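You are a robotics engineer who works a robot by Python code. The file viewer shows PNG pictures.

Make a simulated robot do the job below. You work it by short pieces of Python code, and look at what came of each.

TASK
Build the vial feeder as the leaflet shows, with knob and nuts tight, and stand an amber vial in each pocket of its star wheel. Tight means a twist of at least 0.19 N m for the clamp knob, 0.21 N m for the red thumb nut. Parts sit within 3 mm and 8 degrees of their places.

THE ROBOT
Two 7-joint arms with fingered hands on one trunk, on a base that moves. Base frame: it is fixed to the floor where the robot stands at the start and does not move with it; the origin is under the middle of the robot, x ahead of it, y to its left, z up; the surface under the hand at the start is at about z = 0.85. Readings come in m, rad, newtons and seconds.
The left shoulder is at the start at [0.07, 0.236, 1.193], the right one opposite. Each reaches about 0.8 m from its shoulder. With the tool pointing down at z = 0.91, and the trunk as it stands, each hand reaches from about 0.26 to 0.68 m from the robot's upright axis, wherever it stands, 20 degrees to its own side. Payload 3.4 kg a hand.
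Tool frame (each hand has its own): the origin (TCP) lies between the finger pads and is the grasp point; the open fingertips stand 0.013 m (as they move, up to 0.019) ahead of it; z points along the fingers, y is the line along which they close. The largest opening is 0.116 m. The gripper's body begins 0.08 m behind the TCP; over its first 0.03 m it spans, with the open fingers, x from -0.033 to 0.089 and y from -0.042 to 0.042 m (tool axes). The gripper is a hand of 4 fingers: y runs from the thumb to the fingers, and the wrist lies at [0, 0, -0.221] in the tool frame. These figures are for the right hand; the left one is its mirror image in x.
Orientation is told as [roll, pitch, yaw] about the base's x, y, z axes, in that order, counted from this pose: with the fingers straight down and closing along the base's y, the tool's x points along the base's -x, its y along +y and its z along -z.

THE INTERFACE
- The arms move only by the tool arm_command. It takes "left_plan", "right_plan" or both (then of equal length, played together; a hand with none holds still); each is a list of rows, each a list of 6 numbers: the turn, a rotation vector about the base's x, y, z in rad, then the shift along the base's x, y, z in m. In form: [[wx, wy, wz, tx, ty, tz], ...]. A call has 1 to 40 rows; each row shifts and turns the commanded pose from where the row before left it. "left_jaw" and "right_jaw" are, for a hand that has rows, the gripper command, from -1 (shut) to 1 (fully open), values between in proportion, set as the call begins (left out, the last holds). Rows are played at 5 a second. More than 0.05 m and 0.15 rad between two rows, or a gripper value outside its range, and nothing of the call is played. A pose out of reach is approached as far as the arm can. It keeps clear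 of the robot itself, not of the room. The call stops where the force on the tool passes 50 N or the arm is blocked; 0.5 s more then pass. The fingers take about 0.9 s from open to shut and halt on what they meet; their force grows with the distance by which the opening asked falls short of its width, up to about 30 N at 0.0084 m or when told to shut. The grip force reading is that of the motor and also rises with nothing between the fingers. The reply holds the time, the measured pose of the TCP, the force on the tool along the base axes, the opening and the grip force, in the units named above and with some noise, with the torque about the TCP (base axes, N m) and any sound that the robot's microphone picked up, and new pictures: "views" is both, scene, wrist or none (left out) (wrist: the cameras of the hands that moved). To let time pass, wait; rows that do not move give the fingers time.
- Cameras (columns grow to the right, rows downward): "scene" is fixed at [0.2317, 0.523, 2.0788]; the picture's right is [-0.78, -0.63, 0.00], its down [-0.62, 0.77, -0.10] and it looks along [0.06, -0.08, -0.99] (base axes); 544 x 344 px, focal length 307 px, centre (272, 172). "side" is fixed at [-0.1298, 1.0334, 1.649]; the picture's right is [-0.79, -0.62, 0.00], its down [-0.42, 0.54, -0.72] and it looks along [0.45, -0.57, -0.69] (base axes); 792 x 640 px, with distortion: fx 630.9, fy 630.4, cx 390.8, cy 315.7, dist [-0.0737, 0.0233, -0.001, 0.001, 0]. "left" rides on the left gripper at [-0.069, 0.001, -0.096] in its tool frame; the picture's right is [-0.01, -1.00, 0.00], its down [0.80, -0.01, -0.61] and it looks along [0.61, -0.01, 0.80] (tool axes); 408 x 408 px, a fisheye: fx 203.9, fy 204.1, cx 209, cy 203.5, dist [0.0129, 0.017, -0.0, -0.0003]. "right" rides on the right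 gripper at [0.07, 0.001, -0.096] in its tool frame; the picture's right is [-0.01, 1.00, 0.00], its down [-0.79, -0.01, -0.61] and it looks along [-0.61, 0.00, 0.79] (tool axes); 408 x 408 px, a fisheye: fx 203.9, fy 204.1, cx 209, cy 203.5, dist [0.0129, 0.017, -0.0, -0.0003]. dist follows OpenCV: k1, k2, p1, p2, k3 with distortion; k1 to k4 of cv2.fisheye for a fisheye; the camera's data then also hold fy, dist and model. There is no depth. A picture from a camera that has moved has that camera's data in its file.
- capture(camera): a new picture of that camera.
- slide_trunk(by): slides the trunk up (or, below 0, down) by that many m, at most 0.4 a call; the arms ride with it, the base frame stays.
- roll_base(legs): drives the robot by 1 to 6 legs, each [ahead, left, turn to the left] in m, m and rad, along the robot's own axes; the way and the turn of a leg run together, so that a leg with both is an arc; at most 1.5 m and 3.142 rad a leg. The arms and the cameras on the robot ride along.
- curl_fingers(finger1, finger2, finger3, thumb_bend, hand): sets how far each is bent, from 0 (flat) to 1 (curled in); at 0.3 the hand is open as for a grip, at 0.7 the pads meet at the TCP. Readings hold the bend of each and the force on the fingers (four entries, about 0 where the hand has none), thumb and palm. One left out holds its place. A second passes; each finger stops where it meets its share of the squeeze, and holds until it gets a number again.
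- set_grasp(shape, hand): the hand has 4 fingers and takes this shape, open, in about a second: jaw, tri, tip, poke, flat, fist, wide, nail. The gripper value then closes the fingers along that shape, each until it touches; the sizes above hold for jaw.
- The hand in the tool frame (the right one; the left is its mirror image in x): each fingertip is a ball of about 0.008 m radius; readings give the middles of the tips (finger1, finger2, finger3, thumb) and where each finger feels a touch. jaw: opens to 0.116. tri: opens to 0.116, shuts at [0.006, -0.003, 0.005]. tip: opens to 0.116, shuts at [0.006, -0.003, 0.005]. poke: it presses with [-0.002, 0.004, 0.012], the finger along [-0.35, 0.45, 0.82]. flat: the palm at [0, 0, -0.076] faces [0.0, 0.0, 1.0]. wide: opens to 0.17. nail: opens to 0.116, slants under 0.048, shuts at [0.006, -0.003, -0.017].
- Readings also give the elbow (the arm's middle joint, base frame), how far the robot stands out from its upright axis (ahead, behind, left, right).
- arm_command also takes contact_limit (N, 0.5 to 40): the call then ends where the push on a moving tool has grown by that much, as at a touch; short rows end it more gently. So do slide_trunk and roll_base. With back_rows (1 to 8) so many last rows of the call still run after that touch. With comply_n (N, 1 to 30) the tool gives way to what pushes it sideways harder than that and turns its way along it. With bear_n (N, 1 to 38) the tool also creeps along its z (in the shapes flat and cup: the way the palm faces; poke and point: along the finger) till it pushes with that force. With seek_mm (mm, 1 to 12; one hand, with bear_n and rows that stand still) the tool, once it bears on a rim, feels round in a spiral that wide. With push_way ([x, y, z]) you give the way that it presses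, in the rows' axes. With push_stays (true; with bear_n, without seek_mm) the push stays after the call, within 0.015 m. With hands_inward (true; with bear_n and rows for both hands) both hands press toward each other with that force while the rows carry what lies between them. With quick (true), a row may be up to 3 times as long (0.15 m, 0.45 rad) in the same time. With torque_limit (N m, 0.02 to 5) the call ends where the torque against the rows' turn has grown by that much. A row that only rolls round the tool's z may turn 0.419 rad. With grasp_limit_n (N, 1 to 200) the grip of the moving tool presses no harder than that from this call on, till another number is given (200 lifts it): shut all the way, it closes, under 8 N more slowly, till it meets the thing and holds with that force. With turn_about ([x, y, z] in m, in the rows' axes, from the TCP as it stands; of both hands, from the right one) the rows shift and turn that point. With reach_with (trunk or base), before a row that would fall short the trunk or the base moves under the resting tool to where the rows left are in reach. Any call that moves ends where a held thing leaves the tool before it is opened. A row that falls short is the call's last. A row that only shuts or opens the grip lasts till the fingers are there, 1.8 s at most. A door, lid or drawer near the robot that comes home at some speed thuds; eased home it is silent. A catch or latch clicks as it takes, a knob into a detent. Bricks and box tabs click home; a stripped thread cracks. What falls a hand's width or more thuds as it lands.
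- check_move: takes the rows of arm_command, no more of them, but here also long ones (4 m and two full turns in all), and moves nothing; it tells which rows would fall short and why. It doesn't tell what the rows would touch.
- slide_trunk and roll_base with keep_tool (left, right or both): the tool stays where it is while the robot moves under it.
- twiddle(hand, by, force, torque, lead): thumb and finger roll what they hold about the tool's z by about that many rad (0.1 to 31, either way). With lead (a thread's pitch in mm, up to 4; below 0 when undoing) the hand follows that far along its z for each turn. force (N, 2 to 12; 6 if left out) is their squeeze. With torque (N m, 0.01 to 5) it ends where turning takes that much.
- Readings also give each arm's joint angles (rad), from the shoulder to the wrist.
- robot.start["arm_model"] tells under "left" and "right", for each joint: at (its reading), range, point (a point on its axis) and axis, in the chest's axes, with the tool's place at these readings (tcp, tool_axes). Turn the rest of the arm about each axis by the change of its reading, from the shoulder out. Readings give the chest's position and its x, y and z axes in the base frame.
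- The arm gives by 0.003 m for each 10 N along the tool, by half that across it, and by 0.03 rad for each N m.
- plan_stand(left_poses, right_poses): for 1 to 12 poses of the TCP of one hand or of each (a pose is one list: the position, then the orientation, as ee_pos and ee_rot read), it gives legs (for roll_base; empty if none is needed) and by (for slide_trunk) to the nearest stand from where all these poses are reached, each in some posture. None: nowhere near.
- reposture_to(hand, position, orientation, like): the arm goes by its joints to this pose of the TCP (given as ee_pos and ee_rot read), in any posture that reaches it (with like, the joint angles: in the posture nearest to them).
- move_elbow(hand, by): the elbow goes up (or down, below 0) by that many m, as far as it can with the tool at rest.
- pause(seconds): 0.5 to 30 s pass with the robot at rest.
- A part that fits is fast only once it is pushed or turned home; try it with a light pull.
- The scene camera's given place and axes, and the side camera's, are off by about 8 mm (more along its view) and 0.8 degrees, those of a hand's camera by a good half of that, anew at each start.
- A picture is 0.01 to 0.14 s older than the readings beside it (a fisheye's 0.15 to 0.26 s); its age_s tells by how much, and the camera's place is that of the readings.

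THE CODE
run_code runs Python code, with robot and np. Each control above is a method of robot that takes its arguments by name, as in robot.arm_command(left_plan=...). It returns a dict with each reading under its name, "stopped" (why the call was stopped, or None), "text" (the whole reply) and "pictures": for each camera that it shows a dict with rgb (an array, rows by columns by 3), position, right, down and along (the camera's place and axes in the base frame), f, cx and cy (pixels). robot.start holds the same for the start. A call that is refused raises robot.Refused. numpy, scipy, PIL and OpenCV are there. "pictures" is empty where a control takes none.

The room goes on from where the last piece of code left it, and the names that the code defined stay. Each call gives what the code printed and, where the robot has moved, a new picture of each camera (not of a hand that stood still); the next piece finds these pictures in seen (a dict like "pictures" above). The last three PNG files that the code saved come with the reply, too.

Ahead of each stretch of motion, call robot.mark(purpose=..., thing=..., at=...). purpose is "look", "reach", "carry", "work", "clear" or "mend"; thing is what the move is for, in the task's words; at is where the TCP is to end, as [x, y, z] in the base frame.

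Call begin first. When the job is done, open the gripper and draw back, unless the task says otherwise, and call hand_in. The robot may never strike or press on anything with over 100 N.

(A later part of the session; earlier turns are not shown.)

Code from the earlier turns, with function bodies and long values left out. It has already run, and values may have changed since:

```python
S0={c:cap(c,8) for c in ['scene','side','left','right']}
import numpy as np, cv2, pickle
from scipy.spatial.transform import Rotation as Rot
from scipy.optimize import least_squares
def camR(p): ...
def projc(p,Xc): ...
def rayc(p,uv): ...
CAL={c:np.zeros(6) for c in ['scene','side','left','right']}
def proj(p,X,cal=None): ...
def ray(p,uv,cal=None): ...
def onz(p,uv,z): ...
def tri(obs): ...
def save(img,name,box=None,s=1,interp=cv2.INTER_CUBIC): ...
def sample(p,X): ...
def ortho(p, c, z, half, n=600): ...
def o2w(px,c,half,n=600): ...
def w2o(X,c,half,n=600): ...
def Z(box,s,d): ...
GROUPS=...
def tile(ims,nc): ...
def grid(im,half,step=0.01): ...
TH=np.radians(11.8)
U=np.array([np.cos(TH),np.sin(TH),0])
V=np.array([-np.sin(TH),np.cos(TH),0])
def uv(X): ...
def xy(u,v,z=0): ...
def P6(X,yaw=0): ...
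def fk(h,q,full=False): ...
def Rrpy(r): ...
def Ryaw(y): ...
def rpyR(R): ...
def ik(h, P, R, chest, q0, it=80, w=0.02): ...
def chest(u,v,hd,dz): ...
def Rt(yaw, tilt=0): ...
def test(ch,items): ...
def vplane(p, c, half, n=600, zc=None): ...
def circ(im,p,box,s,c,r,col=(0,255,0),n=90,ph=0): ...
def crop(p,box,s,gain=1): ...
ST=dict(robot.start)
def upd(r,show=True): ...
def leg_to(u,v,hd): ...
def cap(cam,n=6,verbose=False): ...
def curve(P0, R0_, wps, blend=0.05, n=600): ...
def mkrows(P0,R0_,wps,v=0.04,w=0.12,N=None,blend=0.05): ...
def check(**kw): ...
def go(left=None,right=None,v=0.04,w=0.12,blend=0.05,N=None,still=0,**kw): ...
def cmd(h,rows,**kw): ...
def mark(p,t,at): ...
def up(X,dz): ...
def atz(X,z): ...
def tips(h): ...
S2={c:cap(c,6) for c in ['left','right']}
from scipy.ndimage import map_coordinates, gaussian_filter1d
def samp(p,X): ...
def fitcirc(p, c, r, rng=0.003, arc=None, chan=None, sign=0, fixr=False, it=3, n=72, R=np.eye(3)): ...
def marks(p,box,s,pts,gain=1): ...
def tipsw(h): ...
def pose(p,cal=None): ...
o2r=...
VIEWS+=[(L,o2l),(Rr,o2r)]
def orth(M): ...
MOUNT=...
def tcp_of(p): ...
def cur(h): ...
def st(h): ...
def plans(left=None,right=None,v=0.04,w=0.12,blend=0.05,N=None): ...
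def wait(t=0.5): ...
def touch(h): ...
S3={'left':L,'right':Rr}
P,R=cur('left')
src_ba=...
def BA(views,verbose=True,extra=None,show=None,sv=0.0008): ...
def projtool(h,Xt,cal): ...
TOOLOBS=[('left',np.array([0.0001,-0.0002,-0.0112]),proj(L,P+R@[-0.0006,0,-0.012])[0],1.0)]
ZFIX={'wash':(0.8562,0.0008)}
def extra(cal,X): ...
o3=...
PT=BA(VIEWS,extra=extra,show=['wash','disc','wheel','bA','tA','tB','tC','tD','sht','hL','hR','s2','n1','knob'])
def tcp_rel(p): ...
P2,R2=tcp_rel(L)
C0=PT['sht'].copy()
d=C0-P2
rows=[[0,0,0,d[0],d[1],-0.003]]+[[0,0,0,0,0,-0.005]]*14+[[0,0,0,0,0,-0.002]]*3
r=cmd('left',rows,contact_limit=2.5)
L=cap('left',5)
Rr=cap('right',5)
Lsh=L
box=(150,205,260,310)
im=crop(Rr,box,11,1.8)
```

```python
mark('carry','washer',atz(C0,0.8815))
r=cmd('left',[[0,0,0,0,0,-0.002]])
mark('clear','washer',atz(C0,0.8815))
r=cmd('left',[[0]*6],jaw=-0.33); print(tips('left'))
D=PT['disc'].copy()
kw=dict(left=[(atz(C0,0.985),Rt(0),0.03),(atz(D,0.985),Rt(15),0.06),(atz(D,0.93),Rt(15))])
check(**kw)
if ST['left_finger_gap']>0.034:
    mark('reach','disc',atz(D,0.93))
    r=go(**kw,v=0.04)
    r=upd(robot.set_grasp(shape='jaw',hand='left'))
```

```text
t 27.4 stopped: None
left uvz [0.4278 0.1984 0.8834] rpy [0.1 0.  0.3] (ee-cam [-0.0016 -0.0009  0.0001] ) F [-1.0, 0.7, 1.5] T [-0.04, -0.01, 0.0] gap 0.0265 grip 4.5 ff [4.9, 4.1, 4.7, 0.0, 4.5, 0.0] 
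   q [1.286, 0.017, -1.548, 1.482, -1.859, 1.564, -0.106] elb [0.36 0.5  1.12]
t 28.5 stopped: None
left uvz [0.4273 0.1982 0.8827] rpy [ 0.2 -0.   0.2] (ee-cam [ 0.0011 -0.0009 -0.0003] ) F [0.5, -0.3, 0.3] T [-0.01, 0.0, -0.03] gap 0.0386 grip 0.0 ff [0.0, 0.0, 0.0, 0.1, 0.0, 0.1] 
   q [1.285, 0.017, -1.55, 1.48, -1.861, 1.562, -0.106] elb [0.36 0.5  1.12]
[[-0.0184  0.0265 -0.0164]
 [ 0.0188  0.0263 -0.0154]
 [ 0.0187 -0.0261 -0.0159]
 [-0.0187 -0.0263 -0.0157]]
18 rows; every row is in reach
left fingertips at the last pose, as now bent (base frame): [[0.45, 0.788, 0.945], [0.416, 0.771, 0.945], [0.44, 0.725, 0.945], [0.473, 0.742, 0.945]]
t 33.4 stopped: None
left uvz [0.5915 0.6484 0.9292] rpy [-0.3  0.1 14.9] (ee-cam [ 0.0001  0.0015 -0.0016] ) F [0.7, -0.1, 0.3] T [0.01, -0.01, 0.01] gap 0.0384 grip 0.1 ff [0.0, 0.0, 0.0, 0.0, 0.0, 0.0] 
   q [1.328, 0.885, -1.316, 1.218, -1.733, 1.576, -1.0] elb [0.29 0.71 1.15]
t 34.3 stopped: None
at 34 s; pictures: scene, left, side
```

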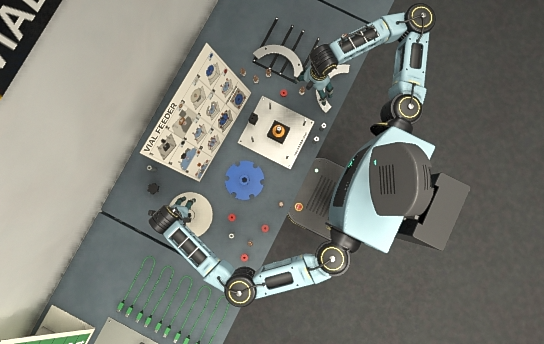

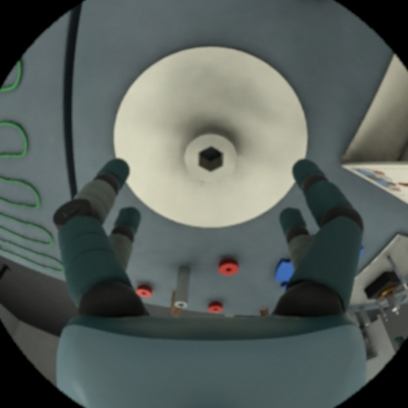

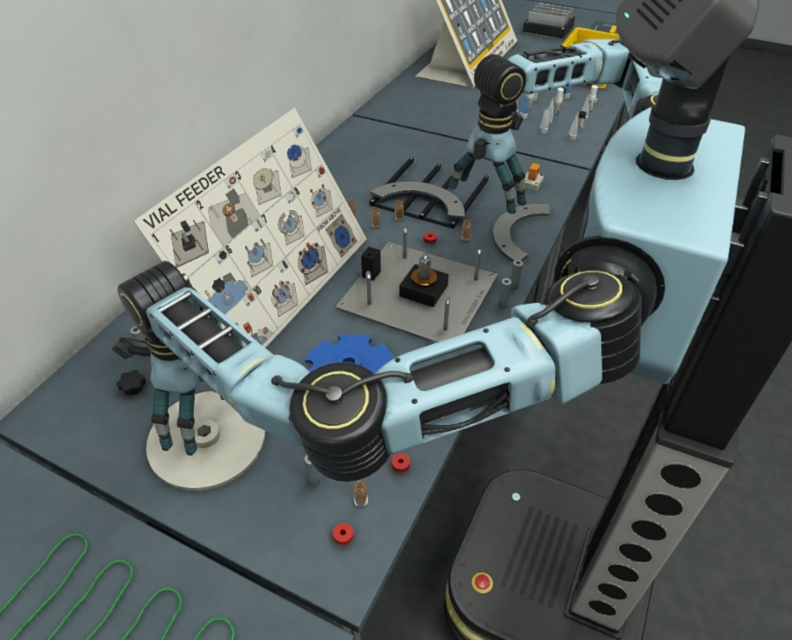

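```python
L=cap('left',5); Rr=cap('right',5); Rr['dcal']=S2['right']['dcal']; st('left')
def fithex(p,c,af,ph,rng=0.002,sides=range(6),it=3,R=np.eye(3),frac=0.7):
    # ph: angle of a corner
    c=np.array(c,float)
    for k in range(it):
        E=[];Nn=[]
        for i in sides:
            a=ph+np.radians(30+60*i); n=np.array([np.cos(a),np.sin(a)]); t=np.array([-n[1],n[0]])
            tt=np.linspace(-frac,frac,9)*af/2*np.tan(np.pi/6); s=np.linspace(-rng,rng,41)
            Q=n*(af/2+s)[None,:,None]+t*tt[:,None,None]
            I=samp(p,c+Q@R[:,:2].T); g=np.linalg.norm(gaussian_filter1d(I,2,axis=1,order=1,mode='nearest'),axis=2)
            w=np.clip(g-0.6*g.max(1)[:,None],0,None); e=(w@s)/w.sum(1)
            E+=list(n*(af/2+e)[:,None]+t*tt[:,None]); Nn+=[i]*9
        E=np.array(E); Nn=np.array(Nn)
        def f(x):
            a=x[3]*100+np.radians(30+60*Nn); return (E[:,0]-x[0])*np.cos(a)+(E[:,1]-x[1])*np.sin(a)-x[2]/2
        o=least_squares(f,[0,0,af,ph/100],loss='soft_l1',f_scale=0.0002,x_scale=0.001); c=c+R[:,:2]@o.x[:2]; af=o.x[2]; ph=o.x[3]*100
    return c,af,np.degrees(ph),float(np.median(np.abs(o.fun)))
print('hex',fithex(L,D,0.0205,np.radians(27)))
print('hub',fitcirc(L,D,0.022,rng=0.002)); print('rim',fitcirc(L,up(D,-0.012),0.09,arc=[(-60,100),(160,250)]))
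box=(160,110,260,200); im=crop(L,box,9); circ(im,L,box,9,D,0.022); save(im,'a.png')
box=(160,225,250,305); im=crop(Rr,box,11,1.5)
for z,col in [(0.887,(255,0,0)),(0.891,(0,255,0))]: circ(im,Rr,box,11,atz(C0,z),0.024,col)
save(im,'b.png')
box=(180,190,245,312); im=crop(Lsh,box,10,2.0)
circ(im,Lsh,box,10,atz(C0,0.931),0.011,(0,255,0),6,TH); circ(im,Lsh,box,10,atz(C0,0.935),0.0085,(255,0,0),6,TH); circ(im,Lsh,box,10,atz(C0,0.9468),0.003,(255,0,0)); circ(im,Lsh,box,10,atz(C0,0.894),0.011,(0,255,0),6,TH)
save(im,'c.png')
```

```text
left uvz [0.5915 0.6483 0.9292] rpy [-0.3  0.1 14.9] (ee-cam [ 0.0001  0.0015 -0.0016] ) F [0.1, -0.4, 0.0] T [-0.01, 0.0, 0.01] gap 0.1138 grip 0.0 ff [0.0, 0.0, 0.0, 0.1, 0.1, 0.0] 
   q [1.328, 0.885, -1.316, 1.216, -1.733, 1.576, -1.0] elb [0.29 0.71 1.15]
hex (array([0.4464, 0.7555, 0.8716]), np.float64(0.019975862529832616), np.float64(25.53613638837875), 9.035738099264293e-05)
hub (array([0.4466, 0.7557, 0.8716]), np.float64(0.02186368683090595), 0.00011496841022398674)
rim (array([0.447 , 0.7559, 0.8596]), np.float64(0.08952854424626117), 4.9192986404295036e-05)
at 34 s; pictures: a.png, b.png, c.png
```

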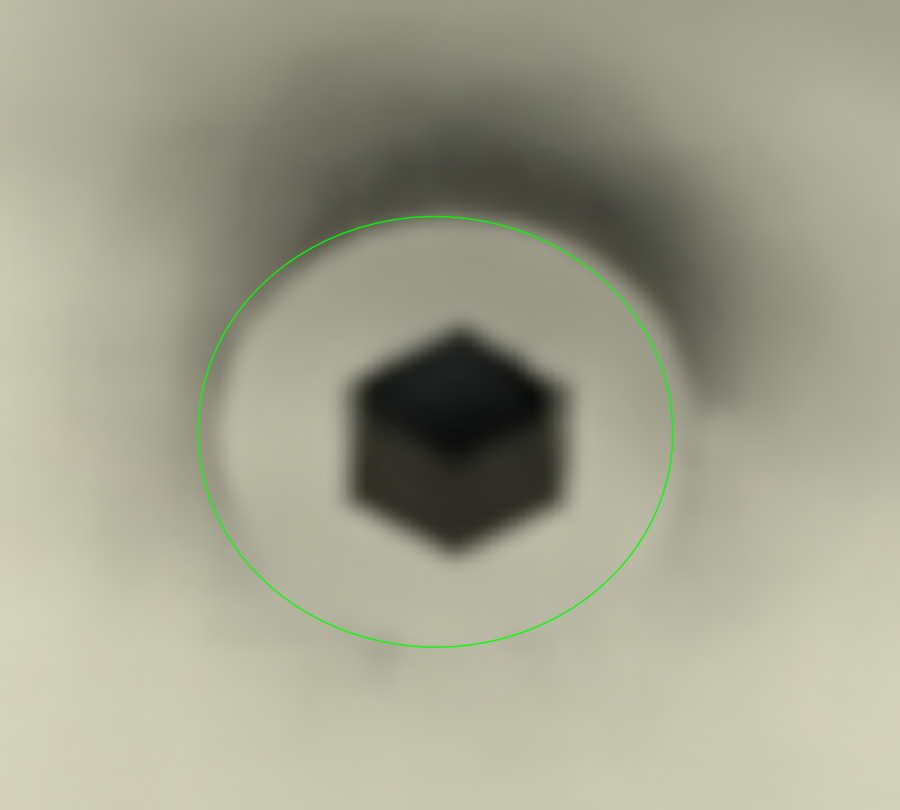

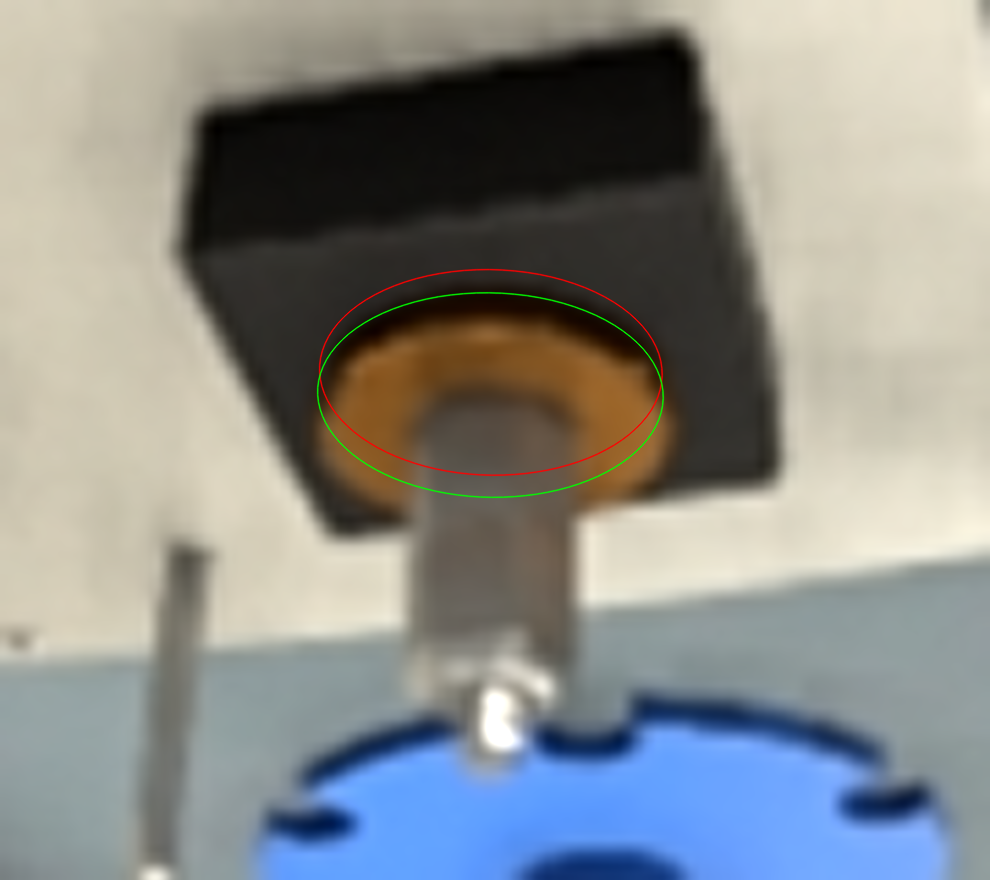

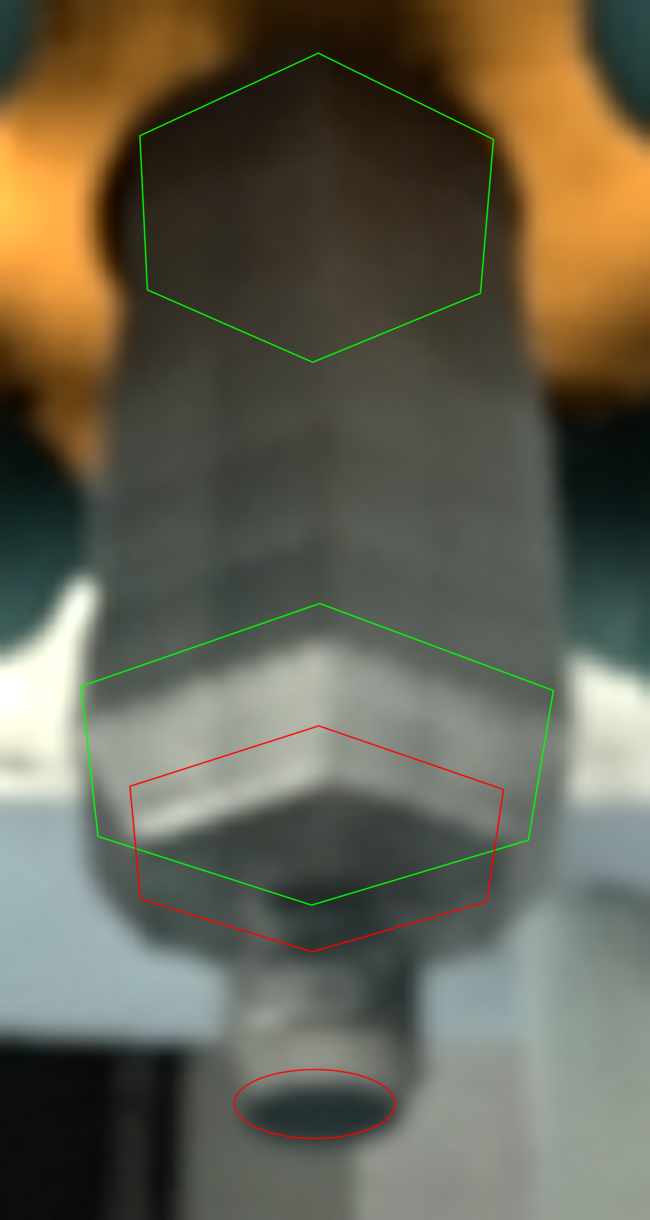

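```python
print(Rr['position']-S2['right']['position'])
def Rfix(n=5):
    p=dict(S2['right']); p['rgb']=cap('right',n)['rgb']; return p
Rr=Rfix()
def poly(im,p,box,s,X,col=(0,255,0),closed=True):
    X=np.array(X); X=np.vstack([X,X[:1]]) if closed else X
    X=np.vstack([np.linspace(a,b,8) for a,b in zip(X[:-1],X[1:])])
    q=(proj(p,X)-np.array(box[:2]))*s-0.5
    cv2.polylines(im,[np.round(q*16).astype(np.int32)],False,col,1,cv2.LINE_AA,4)
def F(du,dv,z): return atz(C0,z)+U*du+V*dv
box=(160,220,250,305); im=crop(Rr,box,11,2.2); im0=crop(S2['right'],box,11,2.2)
for m,p in [(im,Rr),(im0,S2['right'])]:
    for z,col in [(0.857,(255,0,0)),(0.889,(0,255,0))]: poly(m,p,box,11,[F(a,b,z) for a,b in [(.035,.035),(.035,-.035),(-.035,-.035),(-.035,.035)]],col)
circ(im,Rr,box,11,atz(C0,0.893),0.024,(0,255,255))
save(np.hstack([im,im0]),'b.png')
print(fitcirc(Rr,atz(C0,0.893),0.024,chan=(1,0,-1),arc=[(140,420)]))
```

```text
[-0.0003 -0.0006  0.0009]
(array([0.3782, 0.2856, 0.893 ]), np.float64(0.024672912334078274), 0.00045256071454912415)
at 34 s; pictures: b.png
```

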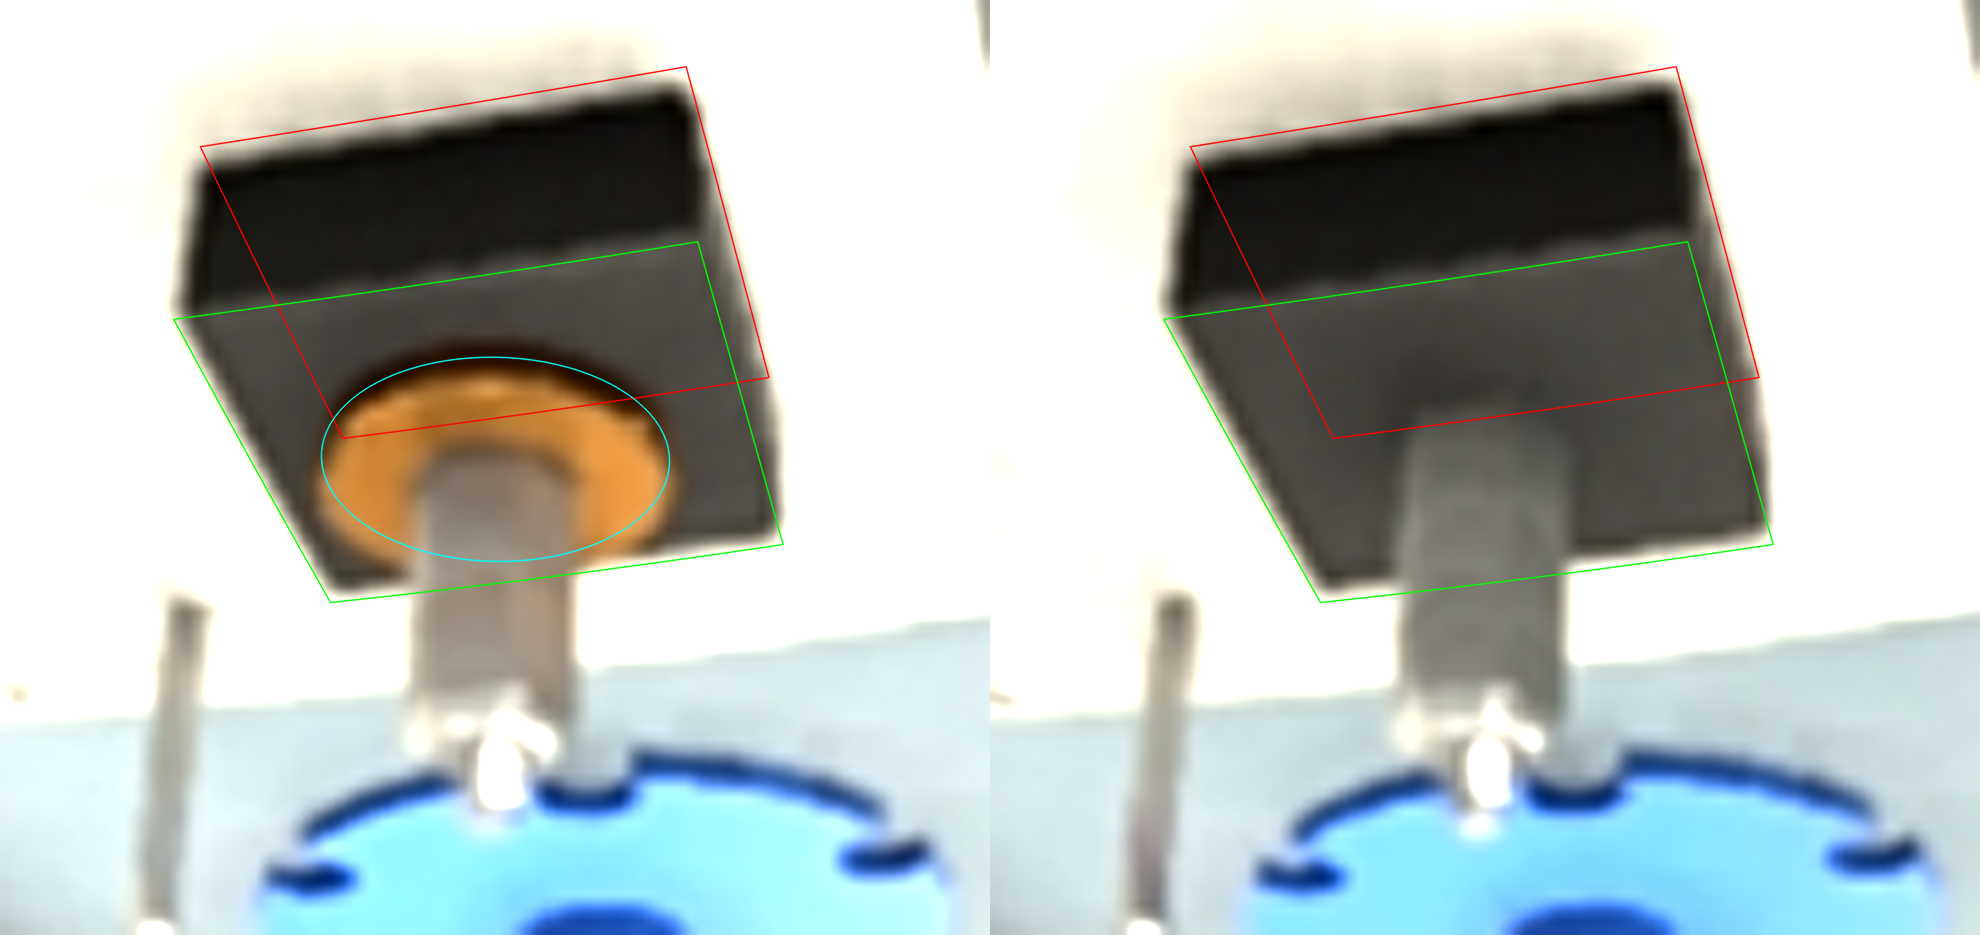

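```python
D=np.array([0.4466,0.7557,0.8712])
mark('reach','disc',atz(D,0.875))
r=go(left=[(atz(D,0.880),Rt(13.7))],v=0.025,left_jaw=-0.22,still=1,grasp_limit_n=20); print(tips('left'),tipsw('left')[:,2])
L=cap('left',4); P,R=cur('left'); c,af,ph,e=fithex(L,D,0.020,np.radians(25.5)); print(c,af,ph,e,'in tool',R.T@(c-P)); print(fitcirc(L,D,0.022,rng=0.0015,arc=[(0,50),(180,230)]))
```

```text
t 35.8 stopped: None
left uvz [0.5912 0.6496 0.88  ] rpy [-0.1 -0.2 13.9] (ee-cam [-0.0009 -0.0014 -0.0006] ) F [-0.6, -0.3, 0.3] T [-0.04, 0.02, -0.03] gap 0.043 grip 0.0 ff [0.1, 0.0, 0.1, 0.0, 0.1, 0.0] 
   q [1.25, 0.862, -1.339, 1.178, -1.758, 1.471, -1.033] elb [0.3  0.71 1.14]
[[-0.0185  0.0287  0.0039]
 [ 0.0195  0.0285  0.0049]
 [ 0.0194 -0.029   0.004 ]
 [-0.0186 -0.0284  0.0042]] [0.8761 0.875  0.876  0.8759]
[0.4466 0.7562 0.8712] 0.020119521547445358 26.280242528274353 3.376898090296475e-05 in tool [-0.0004 -0.0009  0.0088]
(array([0.4468, 0.7561, 0.8712]), np.float64(0.02176921903017198), 4.865200889974525e-05)
at 36 s; pictures: scene, left, side
```

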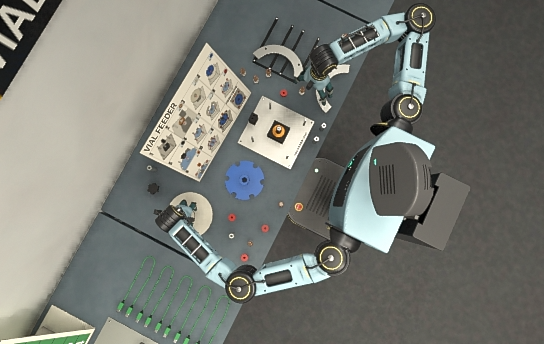

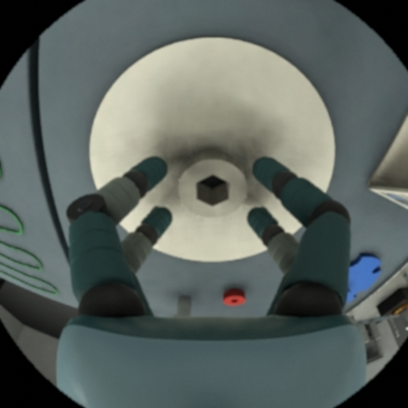

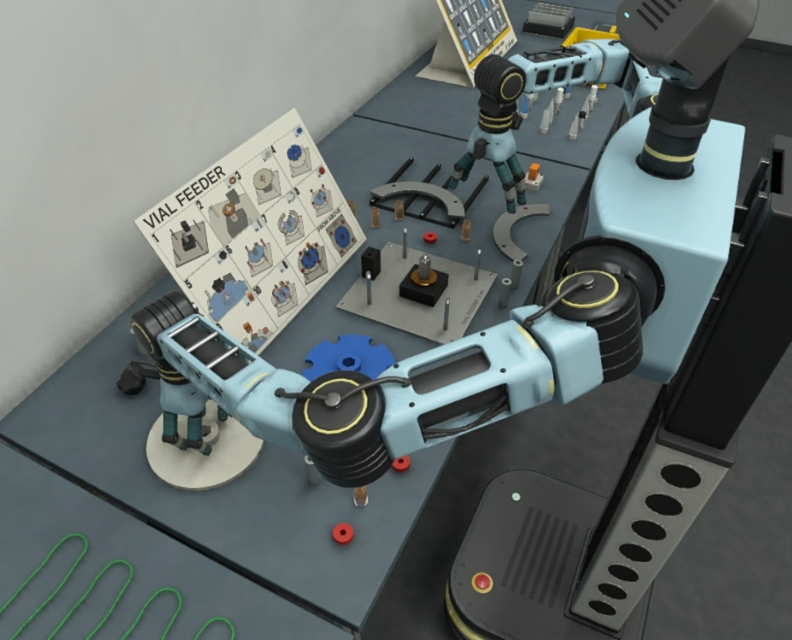

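```python
d=R@np.array([0.0,-0.0008,0]); 
mark('reach','disc',atz(D,0.8715))
r=cmd('left',[[0,0,0,d[0],d[1],-0.005],[0,0,0,0,0,-0.0035]])
r=cmd('left',[[0]*6],jaw=-1,grasp_limit_n=20); print(tips('left'),r.get('left_touch'))
```

```text
t 36.6 stopped: None
left uvz [0.5912 0.6485 0.8718] rpy [-0.2 -0.2 13.8] (ee-cam [ 0.0004  0.0005 -0.    ] ) F [0.2, 0.3, 0.6] T [0.02, 0.04, -0.03] gap 0.045 grip 0.1 ff [0.0, 0.6, 0.1, 0.0, 0.1, 0.0] 
   q [1.237, 0.853, -1.342, 1.164, -1.761, 1.456, -1.037] elb [0.29 0.71 1.13]
t 38.0 stopped: None
left uvz [0.5909 0.6485 0.8714] rpy [-0.1 -0.1 13.8] (ee-cam [ 0.0005  0.0005 -0.    ] ) F [-0.8, 0.4, -0.8] T [0.13, 0.04, -0.01] gap 0.0258 grip 20.5 ff [23.9, 15.7, 17.2, 0.1, 19.7, 0.1] 
   q [1.237, 0.853, -1.342, 1.166, -1.761, 1.456, -1.035] elb [0.29 0.71 1.13]
[[-0.0188  0.0194  0.0045]
 [ 0.0188  0.0182  0.0046]
 [ 0.019  -0.0176  0.0049]
 [-0.0191 -0.0201  0.0047]] [[-0.0158, 0.0167, 0.0049], [0.0141, 0.0146, 0.0041], [0.0139, -0.0147, 0.0044], [-0.0174, -0.0155, 0.0042]]
at 38 s; pictures: scene, left, side
```

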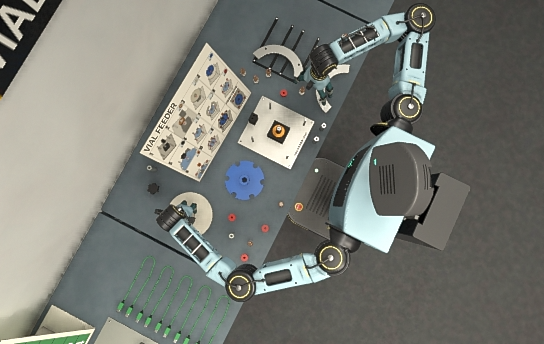

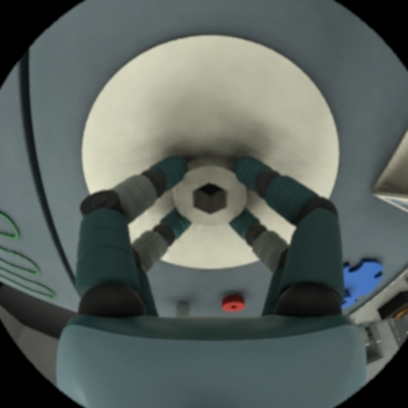

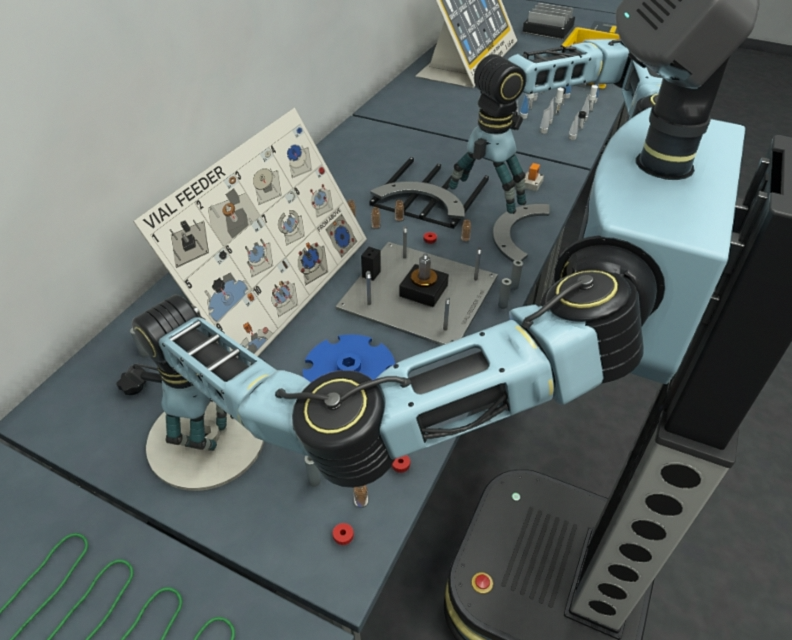

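```python
P,R=cur('left')
kw=dict(left=[(atz(P,0.98),None,0.04),(xy(0.50,0.47,0.99),None,0.08),(atz(C0,0.99),Rt(-0.4),0.03),(atz(C0,0.974),Rt(-0.4))])
check(**kw)
mark('carry','disc',atz(C0,0.974))
r=go(**kw,v=0.035,still=2); print(tips('left'),r.get('left_touch'),[l for l in r['text'].split('\n') if 'mean' in l])
L=cap('left',5); Rr=Rfix()
save(marks(L,(20,0,400,300),4,{k:PT[k] for k in ['sht','tA','tB','tC','tD','hL','hR','s1','s2','pFL','pFR','n1','wheel']},1.2),'a.png')
```

```text
17 rows; every row is in reach
left fingertips at the last pose, as now bent (base frame): [[0.392, 0.305, 0.97], [0.355, 0.295, 0.97], [0.363, 0.26, 0.97], [0.4, 0.266, 0.97]]
t 43.8 stopped: None
left uvz [0.4266 0.1983 0.9732] rpy [ 0.   0.2 -0.2] (ee-cam [-0.0012 -0.0002 -0.0003] ) F [0.7, -0.3, -3.2] T [0.0, 0.0, -0.03] gap 0.0254 grip 20.1 ff [23.0, 17.4, 20.6, 0.0, 24.3, 0.1] 
   q [1.422, 0.017, -1.421, 1.534, -1.726, 1.71, -0.082] elb [0.37 0.5  1.16]
[[-0.0188  0.0194  0.0045]
 [ 0.0186  0.018   0.0041]
 [ 0.0185 -0.0172  0.0038]
 [-0.0191 -0.0201  0.0047]] [[-0.0161, 0.0164, 0.0042], [0.0142, 0.0142, 0.0033], [0.0153, -0.0137, 0.0043], [-0.0169, -0.0166, 0.0033]] ['left_mean force: [-0.15, -0.03, -2.91]', 'right_mean force: [0.16, -0.02, -0.27]']
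at 44 s; pictures: scene, left, side, a.png
```

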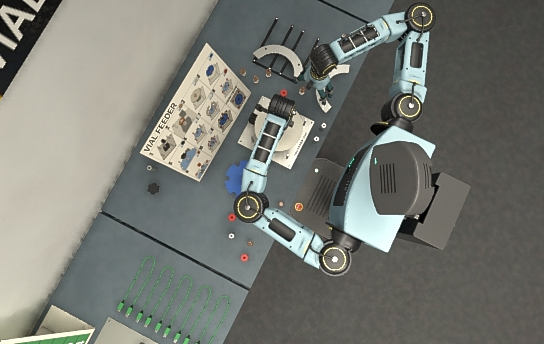

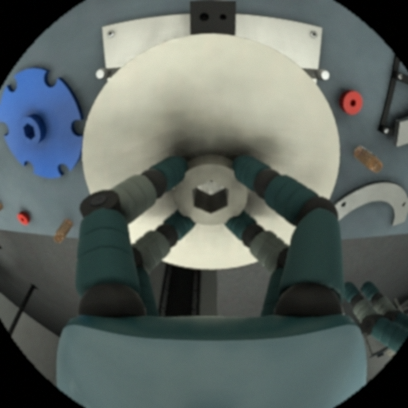

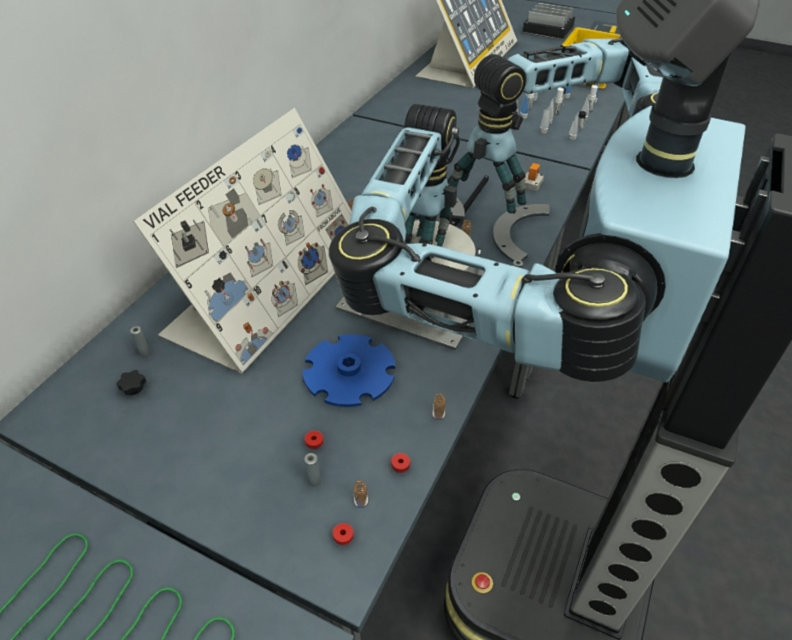

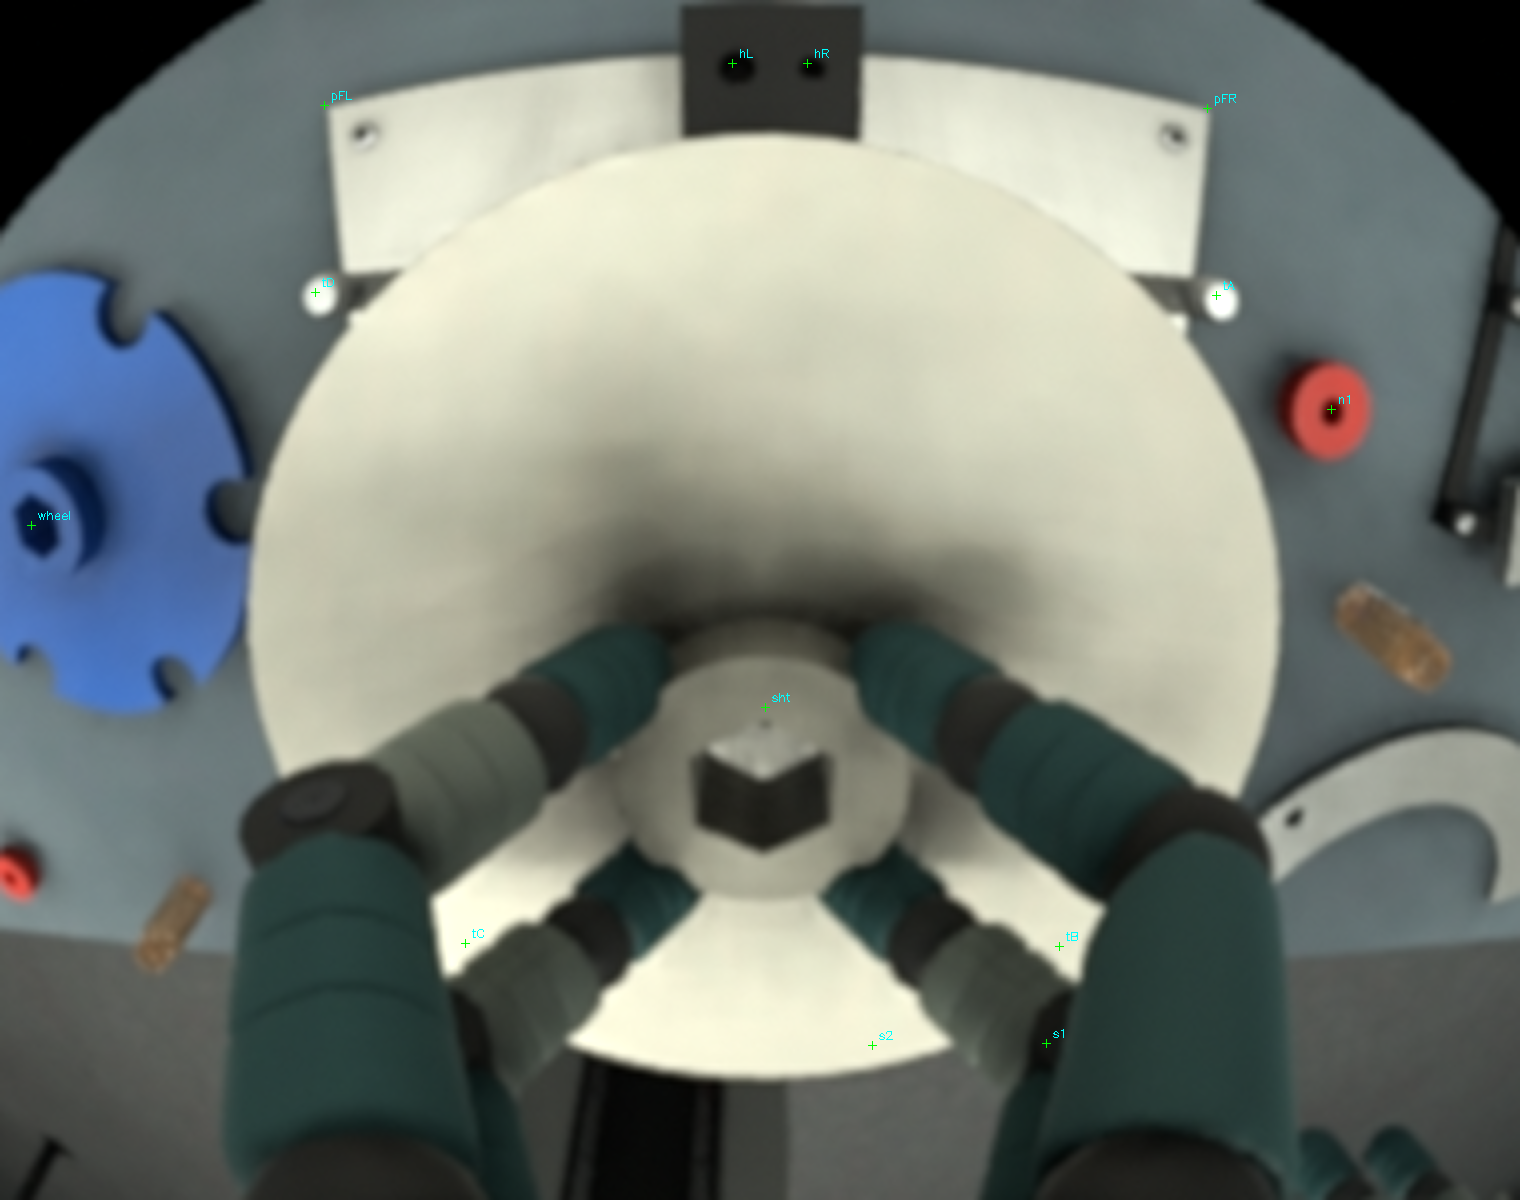

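```python
def pnp(p,o,sv=0.001,sr=0.002,sp=0.3,verbose=True):
    ks=list(o); X=np.array([PT[k] for k in ks]); q=np.array([o[k] for k in ks])
    f=lambda d:np.r_[((proj(p,X,CAL[p['cam']]+d)-q)/sp).ravel(),d/np.array([sv]*3+[sr]*3)]
    s=least_squares(f,np.zeros(6),loss='soft_l1',f_scale=2,x_scale=0.001); p['dcal']=s.x
    if verbose: print('dcal',s.x,'res',{k:tuple(np.round(e,1).tolist()) for k,e in zip(ks,q-proj(p,X))})
def edgepts(p,c,r,rng,arc,R=np.eye(3),n=120,chan=None):
    a=np.radians(np.concatenate([np.linspace(a0,a1,max(3,int(n*(a1-a0)/360))) for a0,a1 in arc]))
    d=np.stack([np.cos(a),np.sin(a)],1)@R[:,:2].T; s=np.linspace(-rng,rng,61); I=samp(p,np.array(c)+d[:,None,:]*(r+s)[None,:,None])
    G=gaussian_filter1d(I,2,axis=1,order=1,mode='nearest'); g=np.linalg.norm(G,axis=2) if chan is None else np.abs(G@np.array(chan,float))
    j=g.argmax(1); w=np.clip(g-0.6*g.max(1)[:,None],0,None)*(np.abs(np.arange(61)[None,:]-j[:,None])<15); e=r+(w@s)/(w.sum(1)+1e-9)
    return proj(p,np.array(c)+d*e[:,None])
def fit3d(p,c,rings,tilt=True,it=2,zprior=None):
    # rings: (dz, r, arc, rng); fits centre and tilt of coaxial circles of known radius
    x=np.r_[c,0,0]
    for k in range(it):
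        Rr_=Rot.from_rotvec([x[3]*10,x[4]*10,0]).as_matrix()
        rays=[ray(p,edgepts(p,x[:3]+Rr_[:,2]*dz,r,rng,arc,Rr_)) for dz,r,arc,rng in rings]
        def f(x):
            n=Rot.from_rotvec([x[3]*10,x[4]*10,0]).as_matrix()[:,2]; out=[]
            for (t,d),(dz,r,arc,rng) in zip(rays,rings):
                cc=x[:3]+n*dz; X=t+d*(((cc-t)@n)/(d@n))[:,None]; out.append(np.linalg.norm(X-cc,axis=1)-r)
            out.append(x[3:]*(0.01 if tilt else 100))
            if zprior: out.append([(x[2]-c[2])*zprior])
            return np.concatenate(out)
        o=least_squares(f,x,loss='soft_l1',f_scale=0.0002,x_scale=0.001); x=o.x
    return x[:3],np.degrees(x[3:]*10),float(np.median(np.abs(o.fun)))
o4=Z((20,0),4,dict(hL=(737,66),hR=(812,67),pFL=(327,108),pFR=(1211,111),tD=(319,296),tA=(1222,301),n1=(1333,411),wheel=(36,525),g2b=(1294,817),r4=(1464,523),n3=(10,877)))
pnp(L,o4); P2,R2=tcp_rel(L); print('tcp',uv(P2))
c,tl,e=fit3d(L,up(P2,-0.013),[(0,0.09,[(-85,-35),(-25,50),(60,110),(175,205)],0.003)]); print('rim',uv(c),tl,e)
print('rim flat',fitcirc(L,up(P2,-0.013),0.09,arc=[(-85,-35),(-25,50),(60,110),(175,205)]))
hx=fithex(L,up(c,0.012),0.020,TH,sides=[1,2,3,4],rng=0.0015); print('hex',uv(hx[0]),hx[1:]); print('shaft',uv(C0), np.degrees(np.arctan2(*(PT['tA']-PT['tB'])[1::-1])))
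```

```text
dcal [-0.0009 -0.0007 -0.0008 -0.0025  0.0002  0.0004] res {'hL': (0.0, -0.3), 'hR': (0.0, -0.0), 'pFL': (-0.1, 0.3), 'pFR': (0.2, 0.1), 'tD': (-0.4, 0.2), 'tA': (0.7, 0.1), 'n1': (0.1, -0.1), 'wheel': (0.5, -0.3), 'g2b': (-0.6, -0.3), 'r4': (-0.5, -0.1), 'n3': (0.1, 0.0)}
tcp [0.4274 0.1992 0.9736]
rim [0.4283 0.1986 0.9597] [0.4853 1.298 ] 0.00016903946211956067
rim flat (array([0.3776, 0.2824, 0.9606]), np.float64(0.08992295746992209), 0.0006227295796315119)
hex [0.4273 0.1996 0.9717] (np.float64(0.020410550524871635), np.float64(13.296860797775489), 4.427088958342592e-05)
shaft [0.4274 0.1982 0.9468] 11.668314732526099
at 44 s; pictures: none, as the robot has not moved
```

```python
arc=[(-100,-45),(6,18),(68,120),(172,212)]
c,tl,e=fit3d(L,up(P2,-0.013),[(0,0.09,arc,0.003)]); print('rim',uv(c),tl,e)
c_,tl_,e=fit3d(L,up(P2,-0.013),[(0,0.09,arc,0.003)],tilt=False); print('rim',uv(c_),tl_,e)
c,tl,e=fit3d(L,up(P2,-0.013),[(0,0.09,arc,0.003),(0.012,0.022,[(0,25),(100,120),(175,210),(265,280)],0.001)]); print('rim+hub',uv(c),tl,e)
box=(70,20,350,280); im=crop(L,box,5)
circ(im,L,box,5,c_,0.09); circ(im,L,box,5,up(c_,0.012),0.022); circ(im,L,box,5,up(c_,0.012),0.0116,n=6,ph=TH);circ(im,L,box,5,up(c_,-0.006),0.0116,(255,0,0),n=6,ph=TH); save(im,'a.png')
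```

```text
rim [0.4285 0.1986 0.9596] [0.4535 1.488 ] 0.0001682813354067364
rim [0.4266 0.1996 0.9603] [0.     0.0001] 0.00032687726084903307
rim+hub [0.4278 0.1993 0.9599] [-0.0114  0.8441] 0.0002269589434061442
at 44 s; pictures: a.png
```

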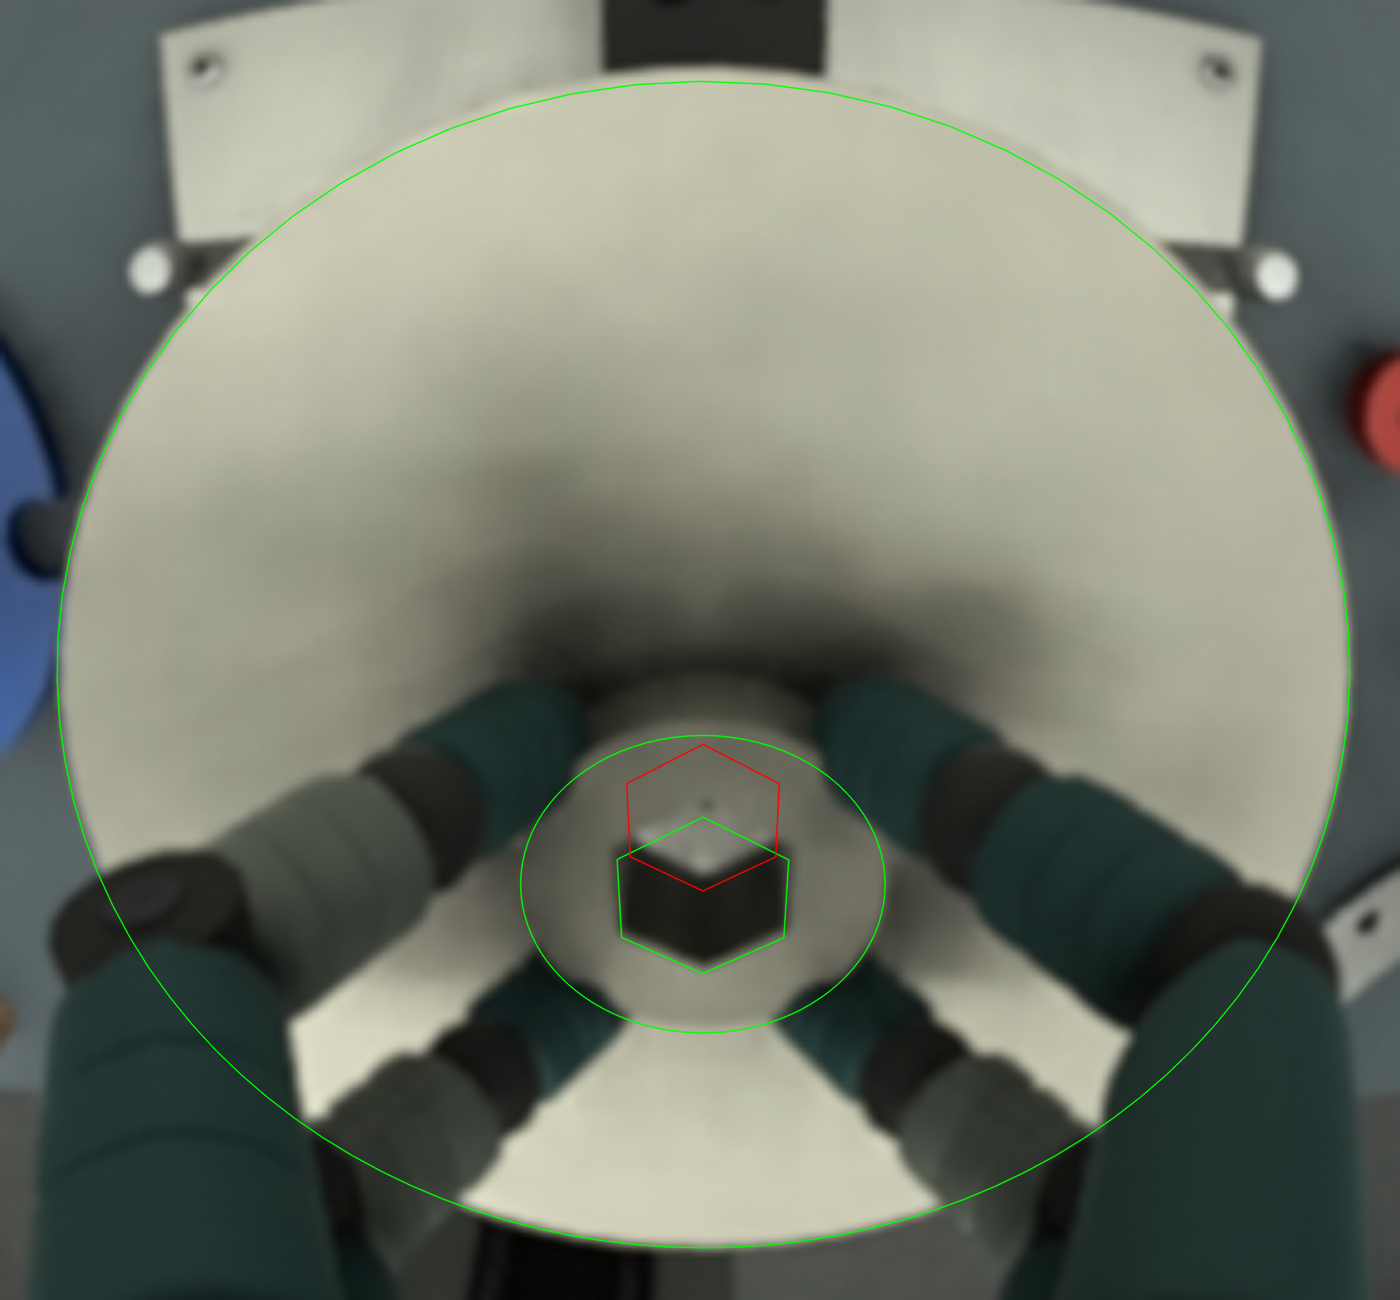

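```python
d=U*-0.0008+V*-0.001; w=V*np.radians(-1.0)+np.array([0,0,np.radians(-0.7)])
mark('carry','disc',atz(C0,0.914))
rows=[list(w)+[d[0],d[1],-0.004]]+[[0,0,0,0,0,-0.005]]*2+[[0,0,0,0,0,-0.003]]*4+[[0,0,0,0,0,-0.005]]*6+[[0,0,0,0,0,-0.002]]*4
r=cmd('left',rows,contact_limit=7); print(tips('left'),r.get('left_touch'))
```

```text
t 47.5 stopped: stopped in row 16 (left hand): the force on the tool changed by as much as was asked; the commanded pose now lies on the row's line, as far along as the tool got
left uvz [0.4257 0.198  0.9186] rpy [ 0.  -0.8 -1.3] (ee-cam [ 0.0001 -0.0004 -0.0022] ) F [-1.0, -1.4, -0.6] T [-0.04, -0.01, 0.01] gap 0.0258 grip 19.9 ff [24.9, 18.0, 23.2, 0.0, 25.4, 0.0] 
   q [1.346, 0.023, -1.517, 1.527, -1.813, 1.607, -0.103] elb [0.37 0.5  1.14]
[[-0.0188  0.0194  0.0045]
 [ 0.019   0.0158  0.003 ]
 [ 0.0189 -0.0167  0.0041]
 [-0.0191 -0.0201  0.0047]] [[-0.0159, 0.0162, 0.0037], [0.0137, 0.0133, 0.0041], [0.0148, -0.0139, 0.0043], [-0.0177, -0.0161, 0.0033]]
at 48 s; pictures: scene, left, side
```

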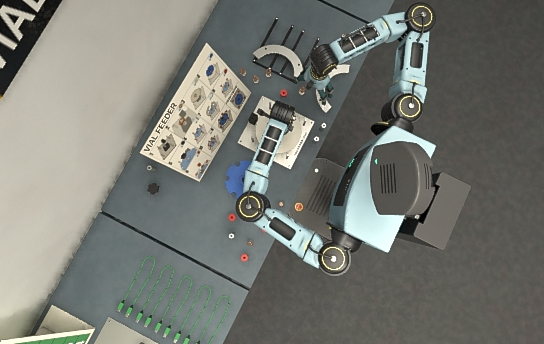

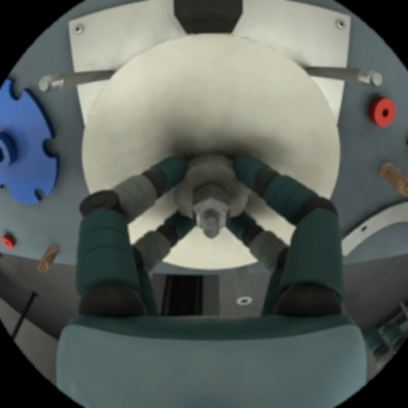

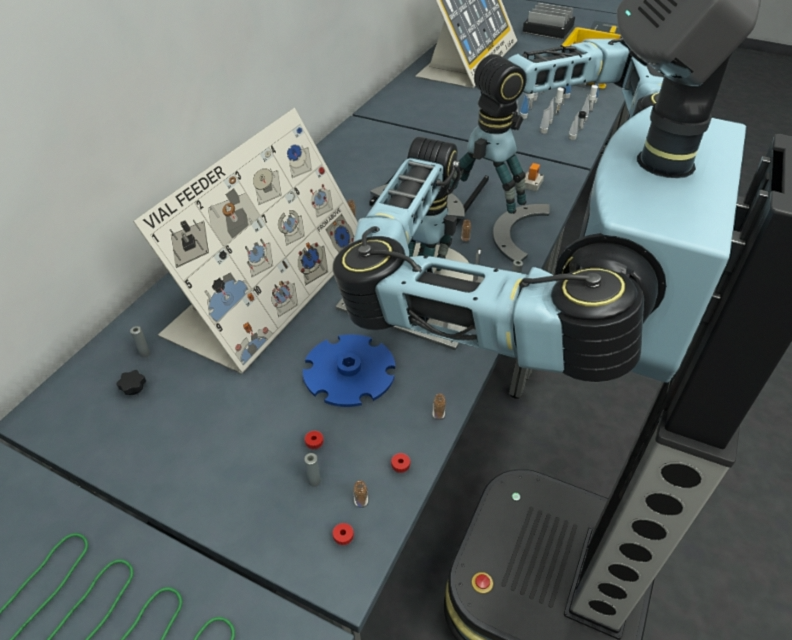

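```python
mark('work','disc',atz(C0,0.914))
r=cmd('left',[[0]*6]*6,bear_n=8); print(tips('left'),r.get('left_touch'),r.get('left_mean force'))
L=cap('left',4); Rr=Rfix()
box=(120,215,300,330); im=crop(Rr,box,7,1.0)
for z,col in [(0.8945,(255,0,0)),(0.9005,(0,255,0))]: circ(im,Rr,box,7,atz(C0,z),0.09,col)
save(im,'b.png')
print(fit3d(Rr,atz(C0,0.9015),[(0,0.09,[(30,70),(140,200)],0.005)],tilt=False))
```

```text
t 49.4 stopped: None
left uvz [0.4257 0.198  0.9185] rpy [-0.  -0.8 -1.2] (ee-cam [ 0.0001 -0.0004 -0.0022] ) F [-1.9, -0.4, 3.6] T [-0.05, 0.03, -0.01] gap 0.0257 grip 19.7 ff [25.5, 18.5, 25.9, 0.0, 26.6, 0.1] 
   q [1.346, 0.023, -1.517, 1.525, -1.813, 1.606, -0.103] elb [0.37 0.5  1.14]
[[-0.0188  0.0194  0.0045]
 [ 0.019   0.0158  0.003 ]
 [ 0.0189 -0.0167  0.0041]
 [-0.0191 -0.0201  0.0047]] [[-0.0164, 0.016, 0.0047], [0.0144, 0.014, 0.004], [0.0148, -0.0141, 0.0052], [-0.0166, -0.0162, 0.0042]] [-0.79, -1.35, 3.72]
(array([0.3781, 0.2812, 0.9056]), array([-0.,  0.]), 0.00023971752826644488)
at 49 s; pictures: scene, side, b.png
```

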